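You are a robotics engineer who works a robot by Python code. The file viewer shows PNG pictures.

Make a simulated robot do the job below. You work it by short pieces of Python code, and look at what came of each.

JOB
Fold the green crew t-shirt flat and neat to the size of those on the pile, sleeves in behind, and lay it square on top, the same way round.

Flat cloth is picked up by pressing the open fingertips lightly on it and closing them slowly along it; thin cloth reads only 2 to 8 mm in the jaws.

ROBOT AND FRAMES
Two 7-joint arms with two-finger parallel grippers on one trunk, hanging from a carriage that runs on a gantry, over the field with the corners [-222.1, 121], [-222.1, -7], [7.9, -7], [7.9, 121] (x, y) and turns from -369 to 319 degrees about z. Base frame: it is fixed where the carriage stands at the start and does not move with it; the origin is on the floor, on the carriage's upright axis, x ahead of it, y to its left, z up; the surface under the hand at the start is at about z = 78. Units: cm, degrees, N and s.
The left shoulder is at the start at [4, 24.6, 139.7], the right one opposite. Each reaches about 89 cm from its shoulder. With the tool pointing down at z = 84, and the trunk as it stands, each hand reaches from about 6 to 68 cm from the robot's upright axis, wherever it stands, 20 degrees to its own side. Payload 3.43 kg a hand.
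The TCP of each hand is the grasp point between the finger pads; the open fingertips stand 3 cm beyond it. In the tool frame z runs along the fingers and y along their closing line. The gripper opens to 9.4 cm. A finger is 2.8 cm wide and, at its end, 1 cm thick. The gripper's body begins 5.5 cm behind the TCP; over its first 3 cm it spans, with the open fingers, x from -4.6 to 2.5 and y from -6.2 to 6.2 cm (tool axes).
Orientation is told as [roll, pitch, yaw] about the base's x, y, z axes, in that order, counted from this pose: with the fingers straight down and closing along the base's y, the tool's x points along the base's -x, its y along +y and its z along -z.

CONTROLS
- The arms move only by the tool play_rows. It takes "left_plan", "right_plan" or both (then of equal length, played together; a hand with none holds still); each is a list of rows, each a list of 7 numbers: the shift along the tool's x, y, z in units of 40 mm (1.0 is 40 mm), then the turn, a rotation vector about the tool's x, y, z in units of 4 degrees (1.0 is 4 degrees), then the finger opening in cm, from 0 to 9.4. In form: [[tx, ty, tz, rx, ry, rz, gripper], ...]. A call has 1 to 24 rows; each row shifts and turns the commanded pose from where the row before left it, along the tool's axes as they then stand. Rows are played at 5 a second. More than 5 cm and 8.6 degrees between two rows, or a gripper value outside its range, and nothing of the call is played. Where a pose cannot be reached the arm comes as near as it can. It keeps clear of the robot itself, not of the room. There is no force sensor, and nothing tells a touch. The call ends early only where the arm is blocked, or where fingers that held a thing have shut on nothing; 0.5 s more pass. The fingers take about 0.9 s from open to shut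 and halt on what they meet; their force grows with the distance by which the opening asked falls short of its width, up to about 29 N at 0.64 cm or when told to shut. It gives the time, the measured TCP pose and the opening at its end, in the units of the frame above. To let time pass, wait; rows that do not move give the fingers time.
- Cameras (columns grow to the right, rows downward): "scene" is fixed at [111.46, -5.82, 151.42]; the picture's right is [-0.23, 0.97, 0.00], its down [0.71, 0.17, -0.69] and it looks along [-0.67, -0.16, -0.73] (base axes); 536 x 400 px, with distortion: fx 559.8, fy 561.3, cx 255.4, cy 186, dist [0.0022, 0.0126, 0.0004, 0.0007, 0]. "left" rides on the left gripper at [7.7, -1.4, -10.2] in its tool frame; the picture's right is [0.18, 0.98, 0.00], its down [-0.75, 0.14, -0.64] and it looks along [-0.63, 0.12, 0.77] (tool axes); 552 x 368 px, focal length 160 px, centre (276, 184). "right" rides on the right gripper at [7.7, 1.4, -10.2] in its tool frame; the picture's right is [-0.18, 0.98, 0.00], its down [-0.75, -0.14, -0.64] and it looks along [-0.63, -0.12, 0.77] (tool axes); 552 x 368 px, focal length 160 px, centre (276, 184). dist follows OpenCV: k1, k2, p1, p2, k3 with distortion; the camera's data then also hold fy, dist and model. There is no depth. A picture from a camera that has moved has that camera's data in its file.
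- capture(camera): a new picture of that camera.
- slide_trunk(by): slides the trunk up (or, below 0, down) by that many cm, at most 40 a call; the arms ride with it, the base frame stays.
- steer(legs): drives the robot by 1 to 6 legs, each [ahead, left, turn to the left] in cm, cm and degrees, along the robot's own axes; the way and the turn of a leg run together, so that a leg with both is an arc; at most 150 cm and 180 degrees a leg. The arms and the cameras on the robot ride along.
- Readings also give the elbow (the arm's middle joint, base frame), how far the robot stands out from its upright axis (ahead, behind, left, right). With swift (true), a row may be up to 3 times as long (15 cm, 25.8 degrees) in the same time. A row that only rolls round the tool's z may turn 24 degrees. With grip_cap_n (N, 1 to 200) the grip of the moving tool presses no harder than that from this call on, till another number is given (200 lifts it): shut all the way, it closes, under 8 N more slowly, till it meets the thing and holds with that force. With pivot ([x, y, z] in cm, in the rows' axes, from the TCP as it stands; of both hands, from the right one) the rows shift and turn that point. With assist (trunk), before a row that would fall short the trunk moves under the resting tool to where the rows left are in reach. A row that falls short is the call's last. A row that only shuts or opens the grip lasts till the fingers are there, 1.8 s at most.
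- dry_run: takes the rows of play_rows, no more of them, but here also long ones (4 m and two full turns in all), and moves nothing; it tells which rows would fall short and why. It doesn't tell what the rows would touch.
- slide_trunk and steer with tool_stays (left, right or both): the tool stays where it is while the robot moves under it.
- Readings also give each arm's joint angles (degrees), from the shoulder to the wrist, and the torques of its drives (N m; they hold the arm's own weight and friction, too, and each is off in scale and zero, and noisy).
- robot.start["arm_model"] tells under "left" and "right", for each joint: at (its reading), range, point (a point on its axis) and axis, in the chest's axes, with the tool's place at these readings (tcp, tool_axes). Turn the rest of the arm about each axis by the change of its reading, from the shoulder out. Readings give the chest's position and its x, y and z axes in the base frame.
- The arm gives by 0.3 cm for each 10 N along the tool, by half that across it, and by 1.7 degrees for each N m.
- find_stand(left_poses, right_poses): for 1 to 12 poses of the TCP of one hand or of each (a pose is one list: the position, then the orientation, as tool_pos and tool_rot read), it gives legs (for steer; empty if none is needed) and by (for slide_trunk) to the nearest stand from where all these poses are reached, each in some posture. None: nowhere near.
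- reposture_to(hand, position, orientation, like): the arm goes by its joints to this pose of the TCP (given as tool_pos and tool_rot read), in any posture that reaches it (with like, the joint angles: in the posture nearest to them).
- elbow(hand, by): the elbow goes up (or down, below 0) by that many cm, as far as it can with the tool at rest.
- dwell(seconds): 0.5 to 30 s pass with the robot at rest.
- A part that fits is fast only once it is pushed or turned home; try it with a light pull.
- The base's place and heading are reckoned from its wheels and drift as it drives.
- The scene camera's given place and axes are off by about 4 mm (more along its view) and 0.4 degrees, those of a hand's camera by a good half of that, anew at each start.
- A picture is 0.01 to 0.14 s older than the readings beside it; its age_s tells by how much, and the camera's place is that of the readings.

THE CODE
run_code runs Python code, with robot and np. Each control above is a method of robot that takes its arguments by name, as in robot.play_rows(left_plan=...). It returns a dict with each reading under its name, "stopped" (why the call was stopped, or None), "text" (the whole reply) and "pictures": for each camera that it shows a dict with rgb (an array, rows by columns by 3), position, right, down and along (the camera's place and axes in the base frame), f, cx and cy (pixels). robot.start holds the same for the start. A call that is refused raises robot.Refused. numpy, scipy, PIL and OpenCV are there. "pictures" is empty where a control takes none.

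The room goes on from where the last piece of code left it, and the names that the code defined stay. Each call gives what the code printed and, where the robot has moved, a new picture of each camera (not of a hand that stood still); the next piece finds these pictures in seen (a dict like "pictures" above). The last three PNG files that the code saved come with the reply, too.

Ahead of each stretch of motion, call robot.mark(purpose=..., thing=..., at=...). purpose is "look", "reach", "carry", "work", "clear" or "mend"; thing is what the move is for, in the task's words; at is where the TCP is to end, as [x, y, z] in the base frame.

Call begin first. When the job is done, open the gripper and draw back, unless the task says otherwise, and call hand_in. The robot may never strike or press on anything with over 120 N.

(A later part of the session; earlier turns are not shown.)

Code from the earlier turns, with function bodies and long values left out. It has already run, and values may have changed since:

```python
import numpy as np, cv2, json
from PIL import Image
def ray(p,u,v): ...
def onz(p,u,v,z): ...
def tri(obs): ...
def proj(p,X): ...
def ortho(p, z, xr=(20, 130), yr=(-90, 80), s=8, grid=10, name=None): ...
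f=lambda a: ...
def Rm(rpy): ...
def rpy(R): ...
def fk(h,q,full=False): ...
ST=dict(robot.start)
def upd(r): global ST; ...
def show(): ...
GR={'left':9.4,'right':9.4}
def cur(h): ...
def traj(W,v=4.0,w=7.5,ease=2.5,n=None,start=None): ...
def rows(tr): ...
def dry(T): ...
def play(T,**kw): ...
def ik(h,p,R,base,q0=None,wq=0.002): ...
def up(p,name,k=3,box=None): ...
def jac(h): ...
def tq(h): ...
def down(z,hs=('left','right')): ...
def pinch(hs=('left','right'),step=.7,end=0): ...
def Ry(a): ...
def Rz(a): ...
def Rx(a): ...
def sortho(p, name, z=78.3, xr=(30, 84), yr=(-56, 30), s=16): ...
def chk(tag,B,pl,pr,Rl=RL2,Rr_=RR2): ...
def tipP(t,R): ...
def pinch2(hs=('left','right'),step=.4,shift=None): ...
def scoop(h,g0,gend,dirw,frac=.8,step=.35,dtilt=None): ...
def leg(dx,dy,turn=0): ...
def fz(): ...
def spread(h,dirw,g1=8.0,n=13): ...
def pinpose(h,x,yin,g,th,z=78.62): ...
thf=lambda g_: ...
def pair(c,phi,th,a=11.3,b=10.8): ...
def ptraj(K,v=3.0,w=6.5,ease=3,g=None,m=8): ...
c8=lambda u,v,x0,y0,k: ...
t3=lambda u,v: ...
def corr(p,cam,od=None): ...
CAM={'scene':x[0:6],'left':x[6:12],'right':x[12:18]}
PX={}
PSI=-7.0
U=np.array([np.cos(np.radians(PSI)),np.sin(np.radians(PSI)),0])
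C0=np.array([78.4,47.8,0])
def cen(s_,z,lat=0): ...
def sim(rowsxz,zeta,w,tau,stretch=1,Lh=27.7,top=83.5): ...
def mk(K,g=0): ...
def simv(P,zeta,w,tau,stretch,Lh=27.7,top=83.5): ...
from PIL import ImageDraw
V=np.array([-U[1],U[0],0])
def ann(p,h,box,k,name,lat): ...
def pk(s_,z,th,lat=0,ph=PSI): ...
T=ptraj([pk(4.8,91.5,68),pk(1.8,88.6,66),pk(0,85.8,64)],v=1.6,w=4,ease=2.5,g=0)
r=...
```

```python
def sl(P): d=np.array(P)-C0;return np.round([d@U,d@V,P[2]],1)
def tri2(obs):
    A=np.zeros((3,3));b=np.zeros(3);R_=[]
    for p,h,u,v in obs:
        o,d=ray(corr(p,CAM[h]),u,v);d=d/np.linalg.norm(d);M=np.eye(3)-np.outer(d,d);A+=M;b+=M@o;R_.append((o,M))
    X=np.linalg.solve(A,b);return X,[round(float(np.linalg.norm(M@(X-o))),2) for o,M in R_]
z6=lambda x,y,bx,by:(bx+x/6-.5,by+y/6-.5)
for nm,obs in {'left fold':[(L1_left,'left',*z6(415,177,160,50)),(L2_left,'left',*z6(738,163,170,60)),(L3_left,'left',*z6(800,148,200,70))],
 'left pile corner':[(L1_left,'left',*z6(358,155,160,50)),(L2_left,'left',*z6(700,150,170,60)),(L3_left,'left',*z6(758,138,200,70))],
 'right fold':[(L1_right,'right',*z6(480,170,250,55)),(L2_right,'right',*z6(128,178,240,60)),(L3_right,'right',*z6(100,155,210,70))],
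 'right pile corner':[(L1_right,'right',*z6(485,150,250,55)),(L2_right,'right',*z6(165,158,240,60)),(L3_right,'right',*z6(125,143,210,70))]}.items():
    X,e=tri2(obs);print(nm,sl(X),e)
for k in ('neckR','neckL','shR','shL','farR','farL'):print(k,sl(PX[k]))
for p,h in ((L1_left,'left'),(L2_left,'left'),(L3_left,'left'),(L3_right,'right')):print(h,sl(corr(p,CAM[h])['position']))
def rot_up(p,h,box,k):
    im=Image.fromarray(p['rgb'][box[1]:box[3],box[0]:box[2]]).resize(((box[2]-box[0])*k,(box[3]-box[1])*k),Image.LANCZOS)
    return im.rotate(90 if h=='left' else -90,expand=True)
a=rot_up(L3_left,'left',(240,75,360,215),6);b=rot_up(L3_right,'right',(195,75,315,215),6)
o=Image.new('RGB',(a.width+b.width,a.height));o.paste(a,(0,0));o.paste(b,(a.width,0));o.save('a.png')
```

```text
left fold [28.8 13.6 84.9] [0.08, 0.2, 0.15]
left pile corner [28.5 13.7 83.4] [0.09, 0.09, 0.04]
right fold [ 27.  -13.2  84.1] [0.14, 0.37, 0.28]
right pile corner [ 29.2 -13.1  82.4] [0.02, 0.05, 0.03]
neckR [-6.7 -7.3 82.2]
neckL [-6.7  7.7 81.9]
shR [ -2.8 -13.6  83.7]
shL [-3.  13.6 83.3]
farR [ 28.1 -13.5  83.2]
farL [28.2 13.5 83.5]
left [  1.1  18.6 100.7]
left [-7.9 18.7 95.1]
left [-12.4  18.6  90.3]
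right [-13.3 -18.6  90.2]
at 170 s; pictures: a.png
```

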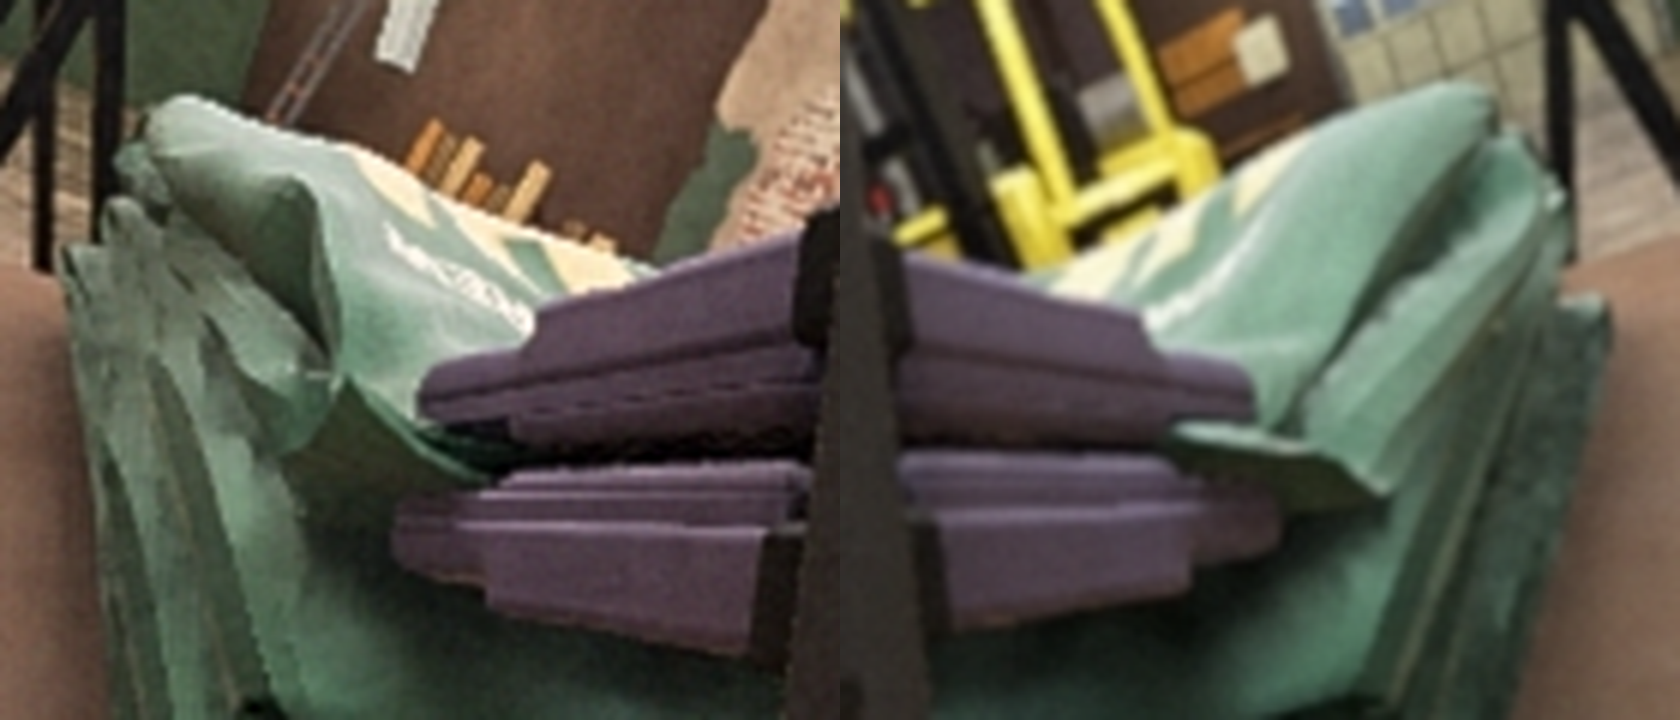

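```python
W={}
g1=3.0
for h in GR:
    p,R=cur(h);upv=R[:,1]*np.sign(R[2,1]);g0=ST[h+'_grip_width']
    p1=p+upv*(g1-g0)/2+[0,0,-0.5]
    W[h]=[(p,R,0),(p,R,1.3)]+[(p+(p1-p)*k,R,1.3+(g1-1.3)*k) for k in (.25,.5,.75,1)]+[(p1,R,g1)]
r=dry(W)
robot.mark(purpose='clear',thing='green crew t-shirt',at=[float(x) for x in W['left'][-1][0]-7*U])
r=play(W);fz()
for k in ('left','right'):
    p=robot.capture(camera=k)['pictures'][k];globals()['L4_'+k]=p
def both(pl,pr,name,bl=(240,75,360,215),br=(195,75,315,215),k=6):
    a=rot_up(pl,'left',bl,k);b=rot_up(pr,'right',br,k)
    o=Image.new('RGB',(a.width+b.width,a.height));o.paste(a,(0,0));o.paste(b,(a.width,0));o.save(name)
both(L4_left,L4_right,'a.png')
```

```text
6 rows; dry: every row is in reach
left err [-0.    0.01  0.04] rot 0.1 grip 3.02
right err [-0.06 -0.04 -0.09] rot 0.1 grip 2.98
left [77.54 59.28 87.63] 3.02 Fz 2.3
right [74.84 37.38 87.58] 2.98 Fz 0.8
at 177 s; pictures: scene, right, left, a.png
```

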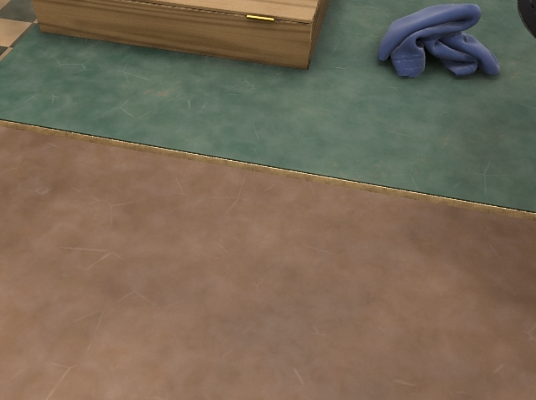

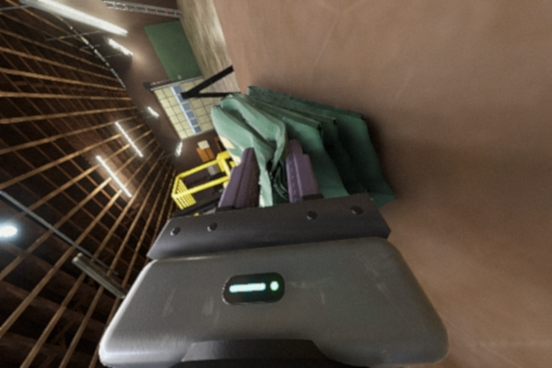

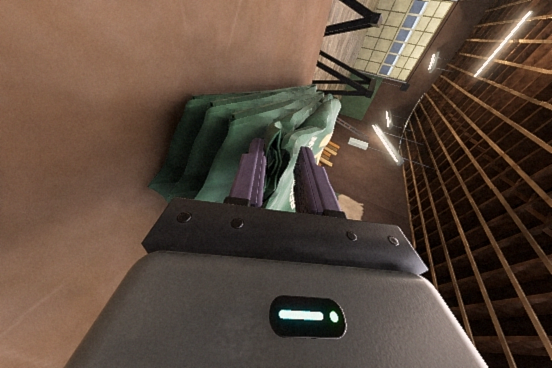

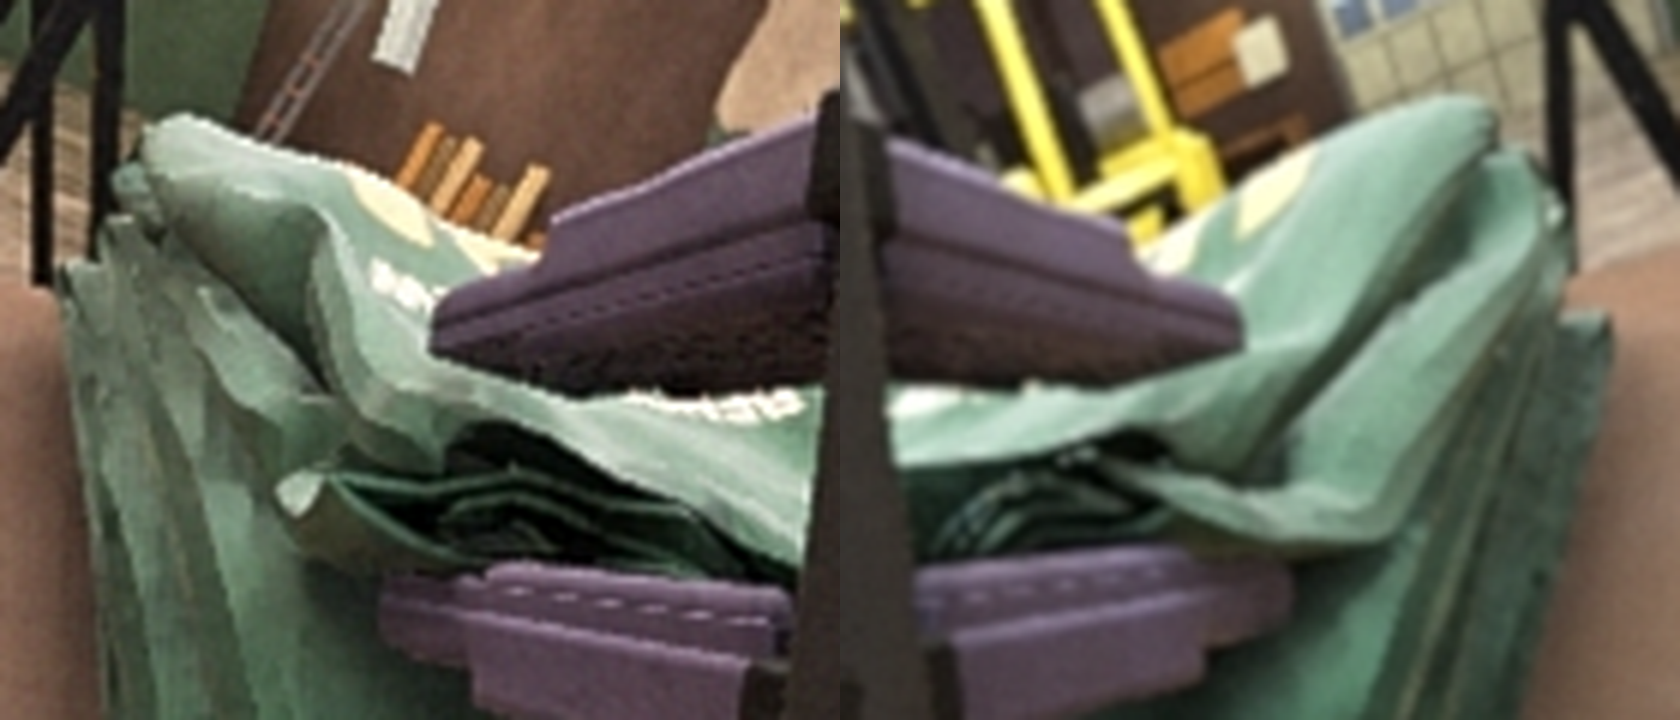

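```python
W={}
pv=pair(cen(-5,101),PSI,46);pm=pair(cen(-8.5,91),PSI,58)
for h in GR:
    p,R=cur(h)
    W[h]=[(p-4*U+[0,0,-0.1],R,3.2),(p-7.6*U+[0,0,0.2],R,3.2),(pm[h][0],pm[h][1],3.2),(pv[h][0],pv[h][1],3.2)]
T=traj(W,v=1.9,w=5,ease=3);r=dry(T)
if 'short' not in r['text']:
    r=play(T);show()
    for k in ('left','right'):
        p=robot.capture(camera=k)['pictures'][k];globals()['L5_'+k]=p
    both(L5_left,L5_right,'a.png',bl=(100,60,340,300),br=(212,60,452,300),k=4)
```

```text
15 rows; dry: every row is in reach
left err [-0.    0.05  0.05] rot 0.3 grip 3.02
right err [0.   0.03 0.03] rot 0.2 grip 3.27
time_s 180.6
stopped None
left_tool_pos [72.67, 59.94, 103.13]
left_tool_rot [46.0, 0.2, -97.2]
left_grip_width 3.02
left_joint angles [87.5, 35.9, -89.0, 97.9, -60.7, -39.7, 47.2]
left_elbow [43.3, 89.7, 123.4]
right_tool_pos [69.98, 37.98, 103.11]
right_tool_rot [-46.2, 0.0, 83.1]
right_grip_width 3.27
right_joint angles [77.0, 22.3, -73.2, 91.5, -79.4, -54.3, 58.4]
right_elbow [40.8, 13.0, 118.1]
robot x, y, heading [7.36, 50.09, -3.8]
chest position [7.33, 49.99, 124.58]
at 181 s; pictures: scene, right, left, a.png
```

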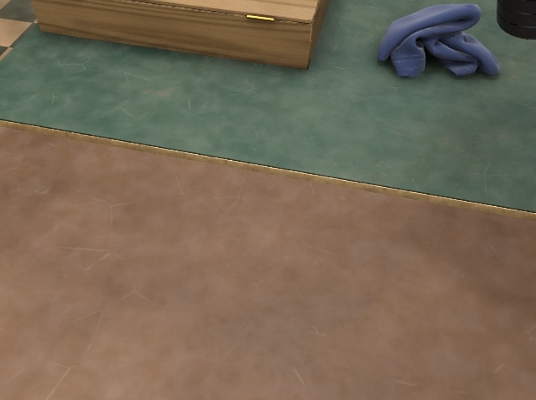

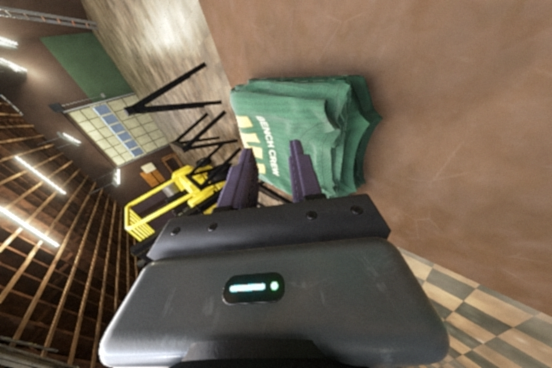

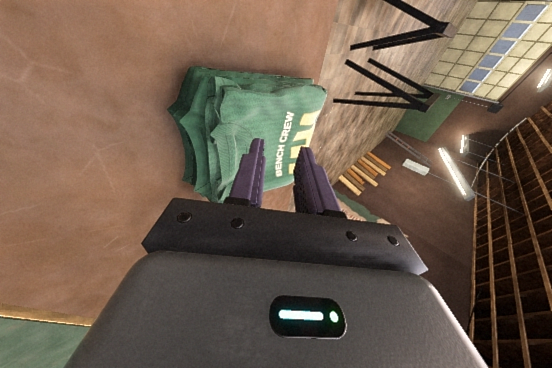

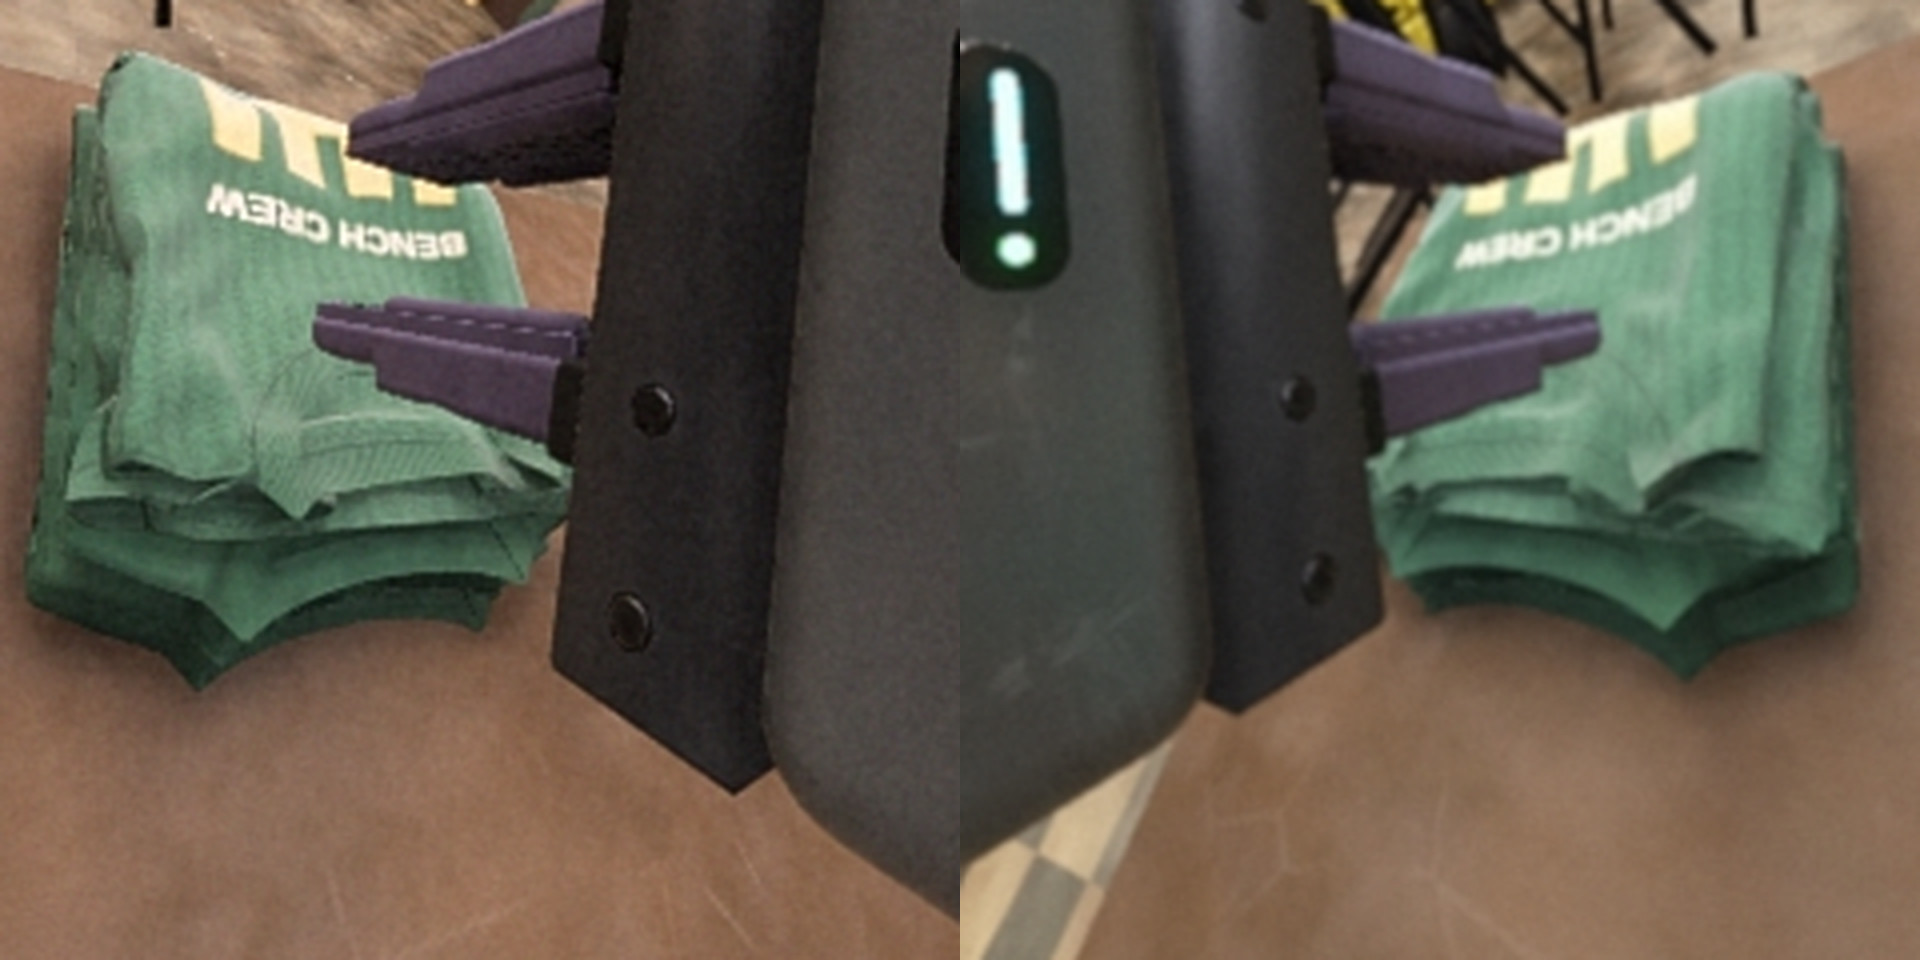

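```python
def ortS(p,h,zf,sr=(-12,34),lr=(-20,20),k=16):
    ss=sr[1]-(np.arange(int((sr[1]-sr[0])*k))+.5)/k;ll=lr[1]-(np.arange(int((lr[1]-lr[0])*k))+.5)/k
    Lg,Sg=np.meshgrid(ll,ss);Z=zf(Sg,Lg) if callable(zf) else np.full_like(Sg,zf)
    P=C0+Sg[...,None]*U+Lg[...,None]*V+Z[...,None]*np.array([0,0,1.])
    u,v=proj(corr(p,CAM[h]),P);return cv2.remap(p['rgb'],u.astype('f4'),v.astype('f4'),cv2.INTER_CUBIC)
def grid(im,sr=(-12,34),lr=(-20,20),k=16):
    im=np.ascontiguousarray(im);pts=[PX[n] for n in ('neckR','shR','farR','farL','shL','neckL')]
    xy=np.array([[(lr[1]-sl(P)[1])*k,(sr[1]-sl(P)[0])*k] for P in pts]).round().astype(np.int32);cv2.polylines(im,[xy],False,(255,0,0),1)
    for s_ in range(-10,35,5):cv2.putText(im,str(s_),(0,int((sr[1]-s_)*k)+4),0,.45,(255,255,0),1)
    return im
b4=lambda x,y,side:( (340-y/4-.5,60+x/4-.5) if side=='left' else (212+y/4-.5,300-(x-960)/4-.5))
F={'W top-left':((207,213),(1457,268)),'B right':((466,243),(1692,188)),'yellow L near corner':((213,148),(1465,213)),'yellow R near corner':((455,205),(1697,141)),'H/C gap':((335,232),(1563,236)),
   'neck L':((300,517),(1400,505)),'neck R':((510,490),(1640,510))}
for n,(a,b) in F.items():
    X,e=tri2([(L5_left,'left',*b4(*a,'left')),(L5_right,'right',*b4(*b,'right'))]);print(n,sl(X),e)
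o=np.hstack([grid(ortS(L5_left,'left',86.0)),grid(ortS(L5_right,'right',86.0))]);Image.fromarray(o).save('a.png')
both(L5_left,L5_right,'b.png',bl=(160,65,335,215),br=(222,65,397,215),k=6)
```

```text
W top-left [13.6  9.  86.5] [0.02, 0.02]
B right [14.4 -8.2 87.9] [0.11, 0.11]
yellow L near corner [17.8  8.9 88.1] [0.11, 0.11]
yellow R near corner [18.1 -8.3 88.5] [0.08, 0.08]
H/C gap [15.   0.9 86.1] [0.02, 0.02]
neck L [-3.7  6.4 85.3] [0.34, 0.34]
neck R [-2.7 -6.4 84.4] [0.28, 0.28]
at 181 s; pictures: a.png, b.png
```

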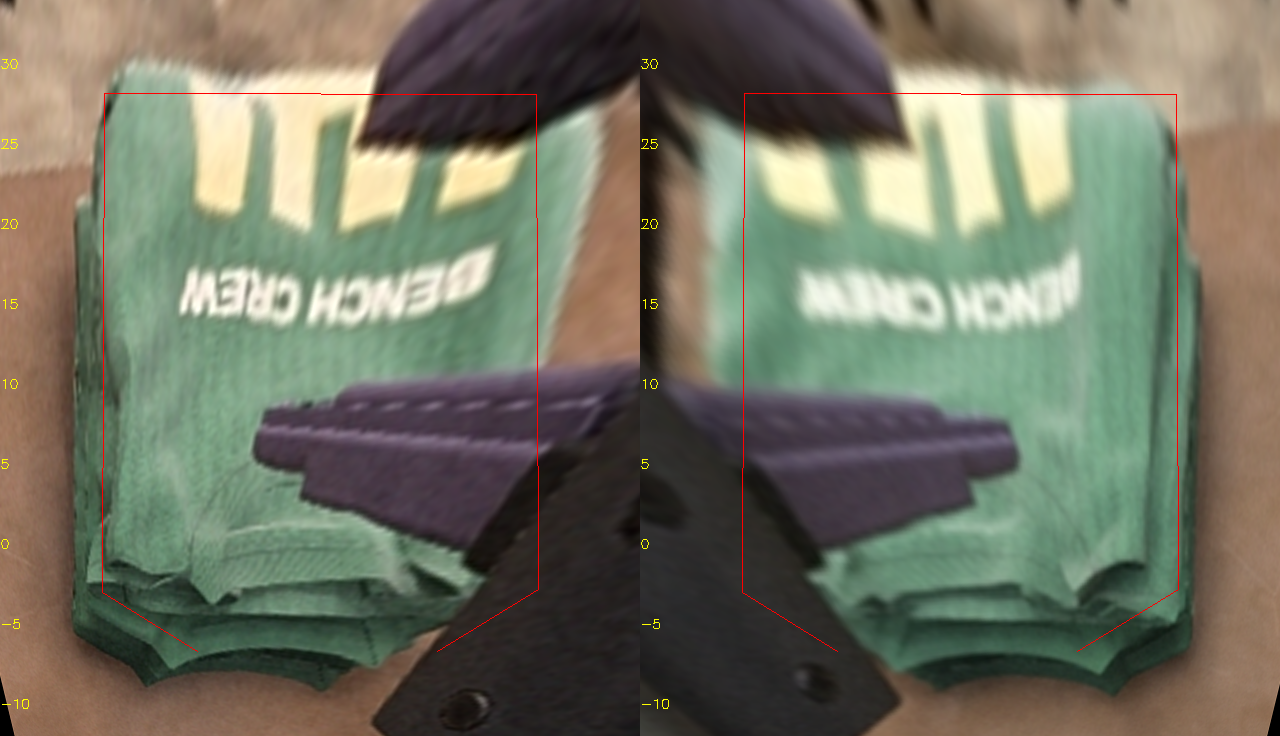

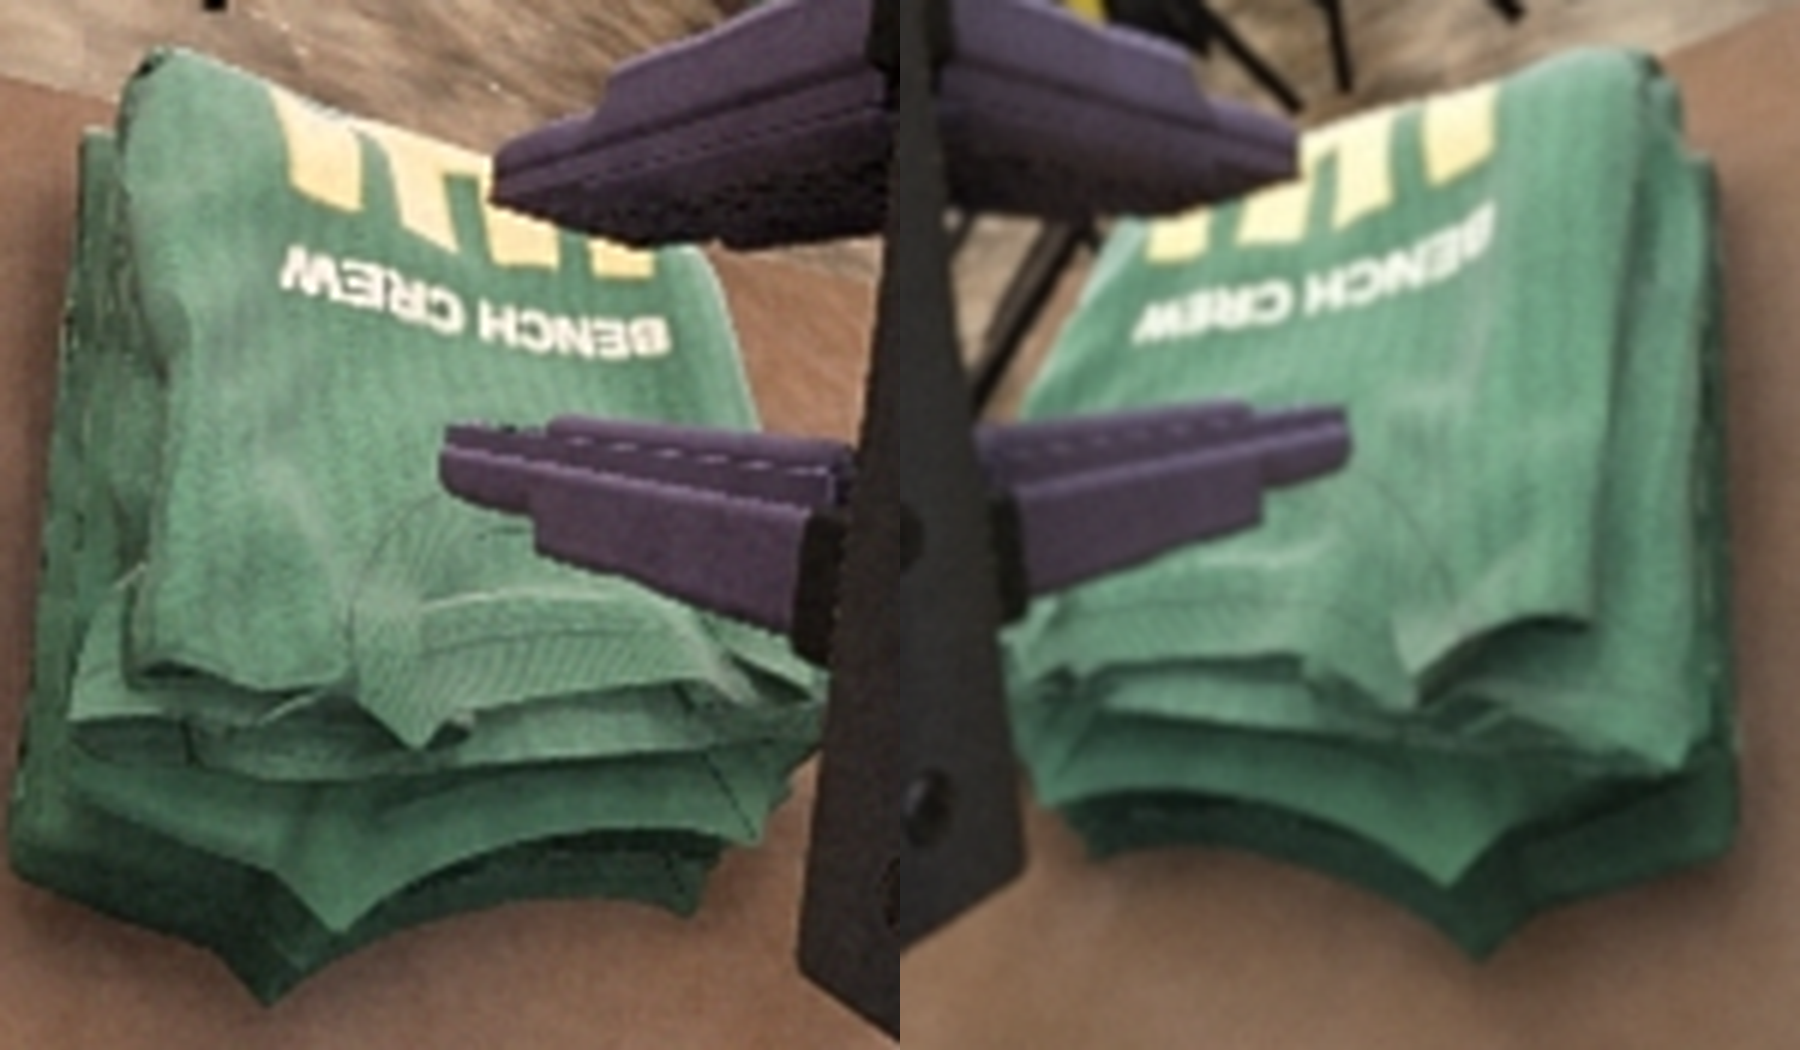

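```python
names=[k for k,v in list(globals().items()) if isinstance(v,dict) and 'rgb' in v]
print([(k,np.round(globals()[k]['position']).tolist()) for k in names][-40:])
from scipy.ndimage import gaussian_filter,uniform_filter
zs=np.arange(83.5,91.01,.25);k=8;sc=[]
def hp(im):
    g=im.astype(float)@[.4,.4,.2];g=gaussian_filter(g,2);return g-gaussian_filter(g,10)
for z in zs:
    a=hp(ortS(L5_left,'left',z,k=k));b=hp(ortS(L5_right,'right',z,k=k));w=lambda x:gaussian_filter(x,9)
    sc.append(w(a*b)/np.sqrt(w(a*a)*w(b*b)+1e-6))
sc=np.array(sc);zb=zs[sc.argmax(0)];cb=sc.max(0)
print('      ',*['%6d'%l for l in range(12,-13,-3)])
for s_ in range(26,-6,-2):
    print('%5d '%s_,*[('%6.1f'%zb[int((34-s_)*k),int((20-l)*k)] if cb[int((34-s_)*k),int((20-l)*k)]>.7 else '     .') for l in range(12,-13,-3)])
```

```text
[('p', [61.0, 31.0, 109.0]), ('S', [111.0, -6.0, 151.0]), ('Rr', [36.0, -44.0, 118.0]), ('L', [39.0, 1.0, 112.0]), ('Pb', [58.0, 41.0, 120.0]), ('A', [46.0, -6.0, 112.0]), ('SC', [112.0, -5.0, 151.0]), ('P_', [45.0, 27.0, 144.0]), ('Sx', [112.0, -5.0, 151.0]), ('L1_left', [82.0, 66.0, 101.0]), ('L1_right', [77.0, 29.0, 101.0]), ('L2_left', [73.0, 68.0, 95.0]), ('L2_right', [68.0, 30.0, 95.0]), ('L3_left', [68.0, 68.0, 90.0]), ('L3_right', [64.0, 31.0, 90.0]), ('L4_left', [69.0, 68.0, 91.0]), ('L4_right', [64.0, 31.0, 91.0]), ('L5_left', [65.0, 69.0, 109.0]), ('L5_right', [61.0, 31.0, 109.0])]
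           12      9      6      3      0     -3     -6     -9    -12
   26       .      .      .   84.2   84.5   84.5      .      .      .
   24       .      .   84.8   84.2   84.2      .   85.2      .      .
   22       .      .      .      .      .      .      .      .      .
   20       .      .   87.8      .   87.0   84.5      .      .      .
   18       .   88.2   87.8   87.0   86.8   86.2   87.8      .      .
   16       .   87.0   86.8   87.2   90.0   86.0   86.2   87.8      .
   14       .   86.8   86.8   89.8   85.8   85.8   86.2   87.5      .
   12    87.8   86.8   86.2   85.8   89.8      .      .      .      .
   10    88.0      .   88.2   86.8   90.2      .      .      .      .
    8       .      .   89.0   88.2      .      .      .      .      .
    6       .      .      .   89.0      .      .      .      .      .
    4       .      .      .      .      .      .      .      .      .
    2       .      .      .      .   83.8      .      .      .      .
    0       .      .      .   84.0   83.5      .      .      .      .
   -2       .      .      .   84.2   84.2      .      .      .      .
   -4       .      .      .      .   85.2   84.8      .      .      .
at 181 s; pictures: none, as the robot has not moved
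```

```python
ds=[k for k,v in list(globals().items()) if isinstance(v,dict) and any(isinstance(x,dict) and 'rgb' in x for x in v.values())]
print(ds,{k:list(globals()[k].keys()) for k in ds})
ims=[]
for k in ['S','Rr','L','Pb','A','SC','P_','Sx']:
    im=Image.fromarray(globals()[k]['rgb']).resize((400,280));ImageDraw.Draw(im).text((5,5),k,fill='yellow');ims.append(np.array(im))
Image.fromarray(np.vstack([np.hstack(ims[:4]),np.hstack(ims[4:])])).save('a.png')
```

```text
['seen', 'P0', 'Pa', 'Pc', 'Pd', 'Pe', 'Pf', 'Pg', 'Ph', 'Pi', 'Pj', 'Pk', 'Pl', 'Pm', 'Pn', 'Po', 'Pp', 'Pq', 'Pr', 'Ps', 'Pt'] {'seen': ['scene', 'right', 'left'], 'P0': ['scene', 'right', 'left'], 'Pa': ['left', 'right'], 'Pc': ['scene', 'right', 'left'], 'Pd': ['scene', 'right', 'left'], 'Pe': ['scene', 'left', 'right'], 'Pf': ['scene', 'right', 'left'], 'Pg': ['scene', 'right', 'left'], 'Ph': ['scene', 'right', 'left'], 'Pi': ['scene', 'right', 'left'], 'Pj': ['left', 'right'], 'Pk': ['scene', 'right'], 'Pl': ['scene', 'left', 'right'], 'Pm': ['left'], 'Pn': ['scene', 'left', 'right'], 'Po': ['scene', 'left', 'right'], 'Pp': ['left', 'right'], 'Pq': ['left', 'right'], 'Pr': ['scene', 'left', 'right'], 'Ps': ['scene', 'left', 'right'], 'Pt': ['left', 'right']}
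at 181 s; pictures: a.png
```

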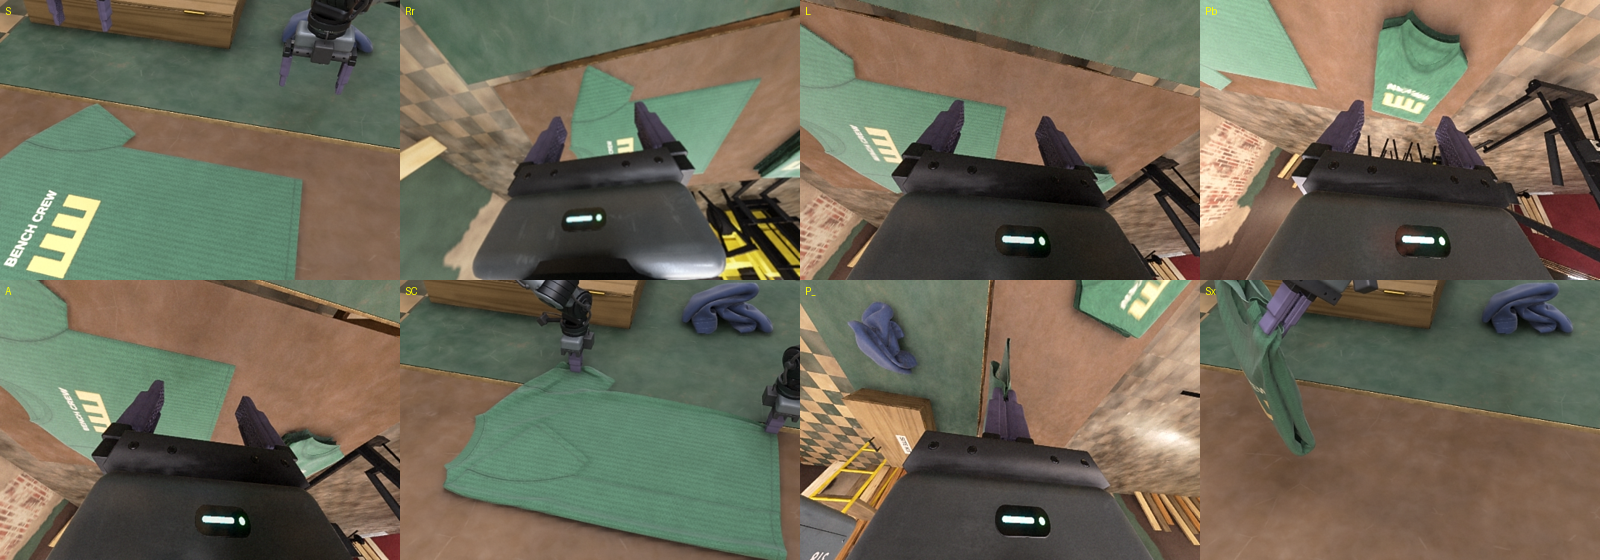

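```python
ims=[]
for nm,k in [('Pn','scene'),('Po','scene'),('Pr','scene'),('Pp','left'),('Pp','right'),('Pq','left'),('Pq','right'),('Pr','left'),('Pr','right')]:
    p=globals()[nm][k];im=Image.fromarray(p['rgb']).resize((560,390));ImageDraw.Draw(im).text((5,5),nm+k+str(np.round(p['position'])),fill='yellow');ims.append(np.array(im))
Image.fromarray(np.vstack([np.hstack(ims[i:i+3]) for i in (0,3,6)])).save('a.png')
```

```text
at 181 s; pictures: a.png
```

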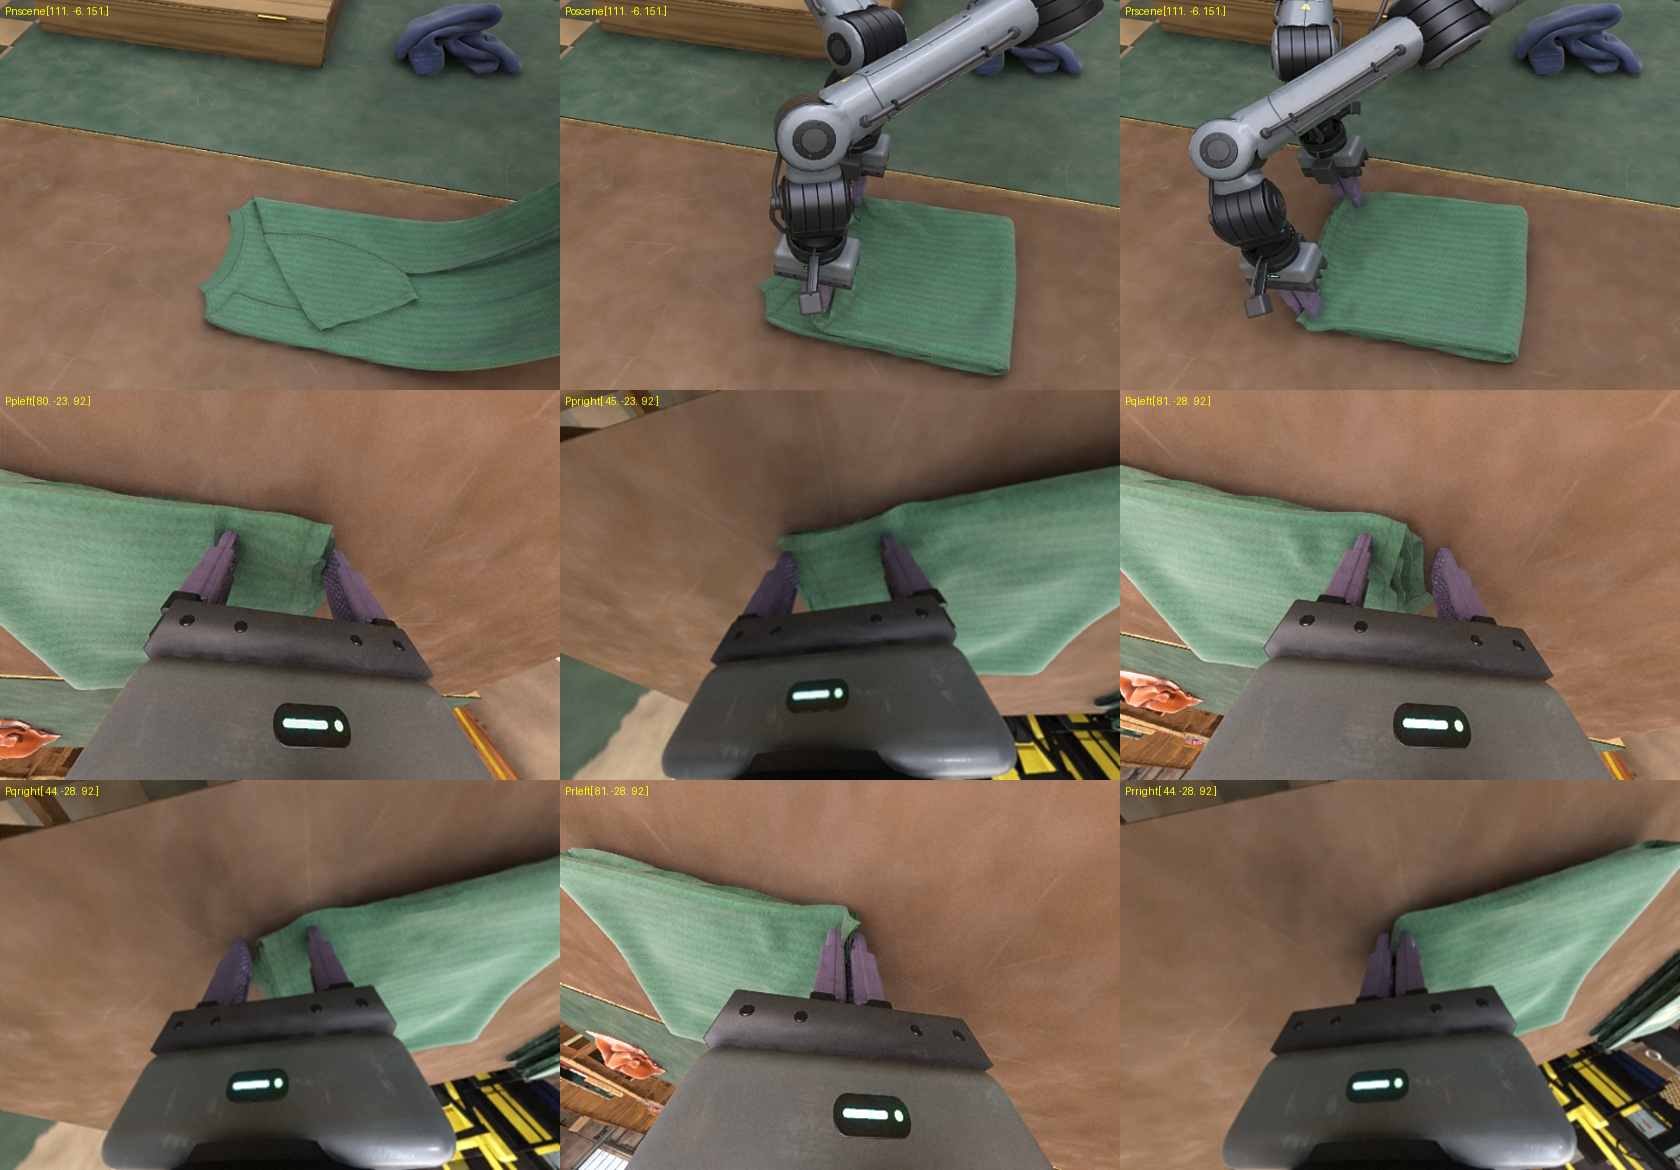

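```python
def cpose(s_,z,th,a=10.2,b=9.4,g=3.1):
    # pose for the lower finger's outer tip edge at (s,z)
    d=g/2+1.0;return pair(cen(s_+d*np.cos(np.radians(th)),z+d*np.sin(np.radians(th))),PSI,th,a=a,b=b)
def ctraj(K,**kw):
    W={'left':[],'right':[]}
    for k in K:
        p=cpose(*k)
        for h in W: W[h].append((p[h][0],p[h][1],None))
    return traj(W,**kw)
t0={h:tq(h) for h in GR}
T1=ctraj([(5.3,92,46),(6.3,88,46)],v=2.6,ease=2)
st={h:T1[h][-1] for h in T1}
T2=ctraj([(6.1,86.2,46),(5.6,85.3,46),(4.6,85.15,46),(3.5,85.15,46)],v=.7,ease=1.5,start=st)
T={h:T1[h]+T2[h][1:] for h in T1};r=dry(T)
if 'short' not in r['text']:
    robot.mark(purpose='work',thing='green crew t-shirt',at=[float(x) for x in T['left'][-1][0]])
    r=play(T);fz()
    for k in ('left','right'):
        p=robot.capture(camera=k)['pictures'][k];globals()['L6_'+k]=p
    both(L6_left,L6_right,'a.png',bl=(200,65,375,215),br=(180,65,355,215),k=6)
```

```text
18 rows; dry: every row is in reach
left err [-0.05 -0.09 -0.05] rot 0.6 grip 3.27
right err [ 0.06 -0.07 -0.01] rot 0.1 grip 3.25
left [82.68 57.45 89.02] 3.27 Fz -2.0
right [80.4  38.02 89.06] 3.25 Fz -0.6
at 186 s; pictures: scene, right, left, a.png
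```

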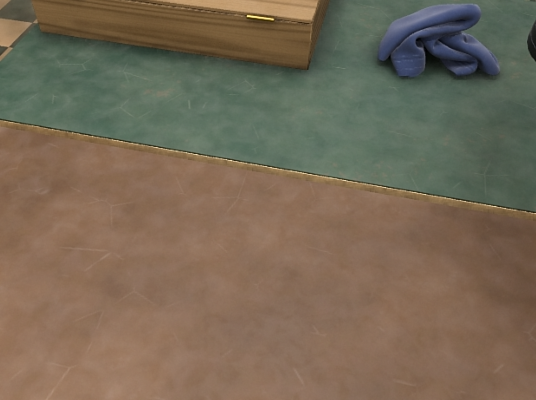

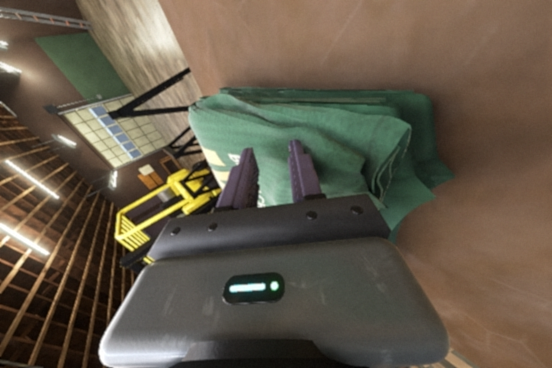

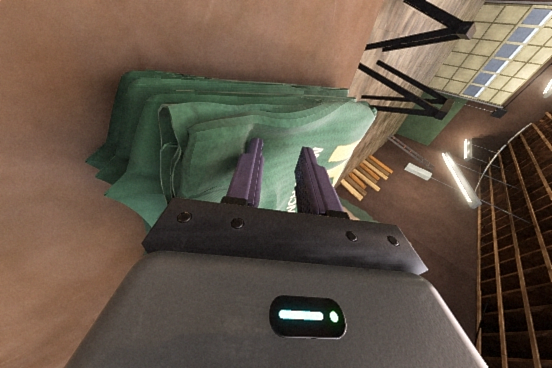

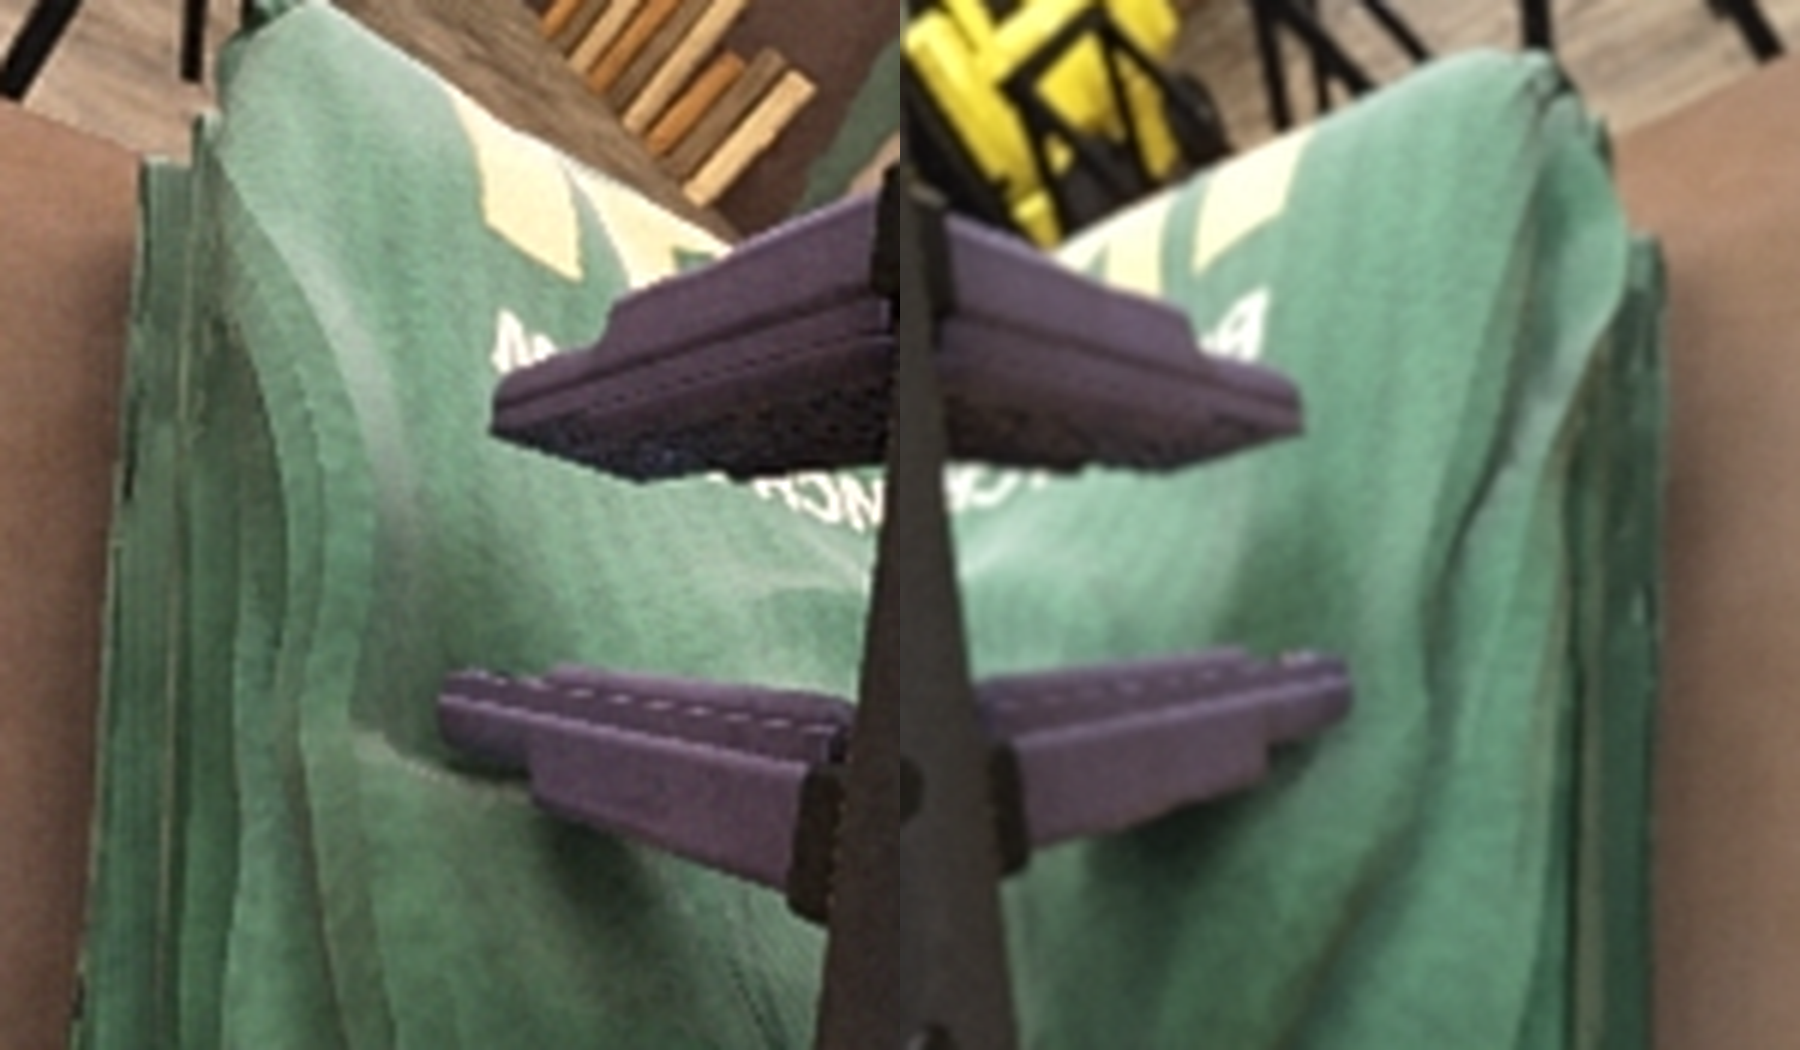

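```python
o=np.vstack([np.hstack([grid(ortS(L6_left,'left',z)),grid(ortS(L6_right,'right',z))]) for z in (86.0,)]);Image.fromarray(o).save('a.png')
both(L6_left,L6_right,'b.png',bl=(75,60,385,240),br=(175,70,485,250),k=4)
def ann2(p,h,pts,box,k=6):
    q=corr(p,CAM[h]);im=Image.fromarray(p['rgb'][box[1]:box[3],box[0]:box[2]]).resize(((box[2]-box[0])*k,(box[3]-box[1])*k),Image.LANCZOS);d=ImageDraw.Draw(im)
    for (s_,l,z),c in pts:
        u,v=proj(q,cen(s_,z,l));x,y=(float(u)+.5-box[0])*k,(float(v)+.5-box[1])*k;d.ellipse([x-3,y-3,x+3,y+3],fill=c)
    return im.rotate(90 if h=='left' else -90,expand=True)
pts=[((13.6,9,86.5),'red'),((14.4,-8.2,87.9),'red'),((17.8,8.9,88.1),'red'),((18.1,-8.3,88.5),'red'),((15,.9,86.1),'red'),((28.8,13.6,84.9),'blue'),((27,-13.2,84.1),'blue')]
a=ann2(L6_left,'left',pts,(260,85,390,215));b=ann2(L6_right,'right',pts,(170,85,300,215))
o=Image.new('RGB',(a.width+b.width,a.height));o.paste(a,(0,0));o.paste(b,(a.width,0));o.save('c.png')
```

```text
at 186 s; pictures: a.png, b.png, c.png
```

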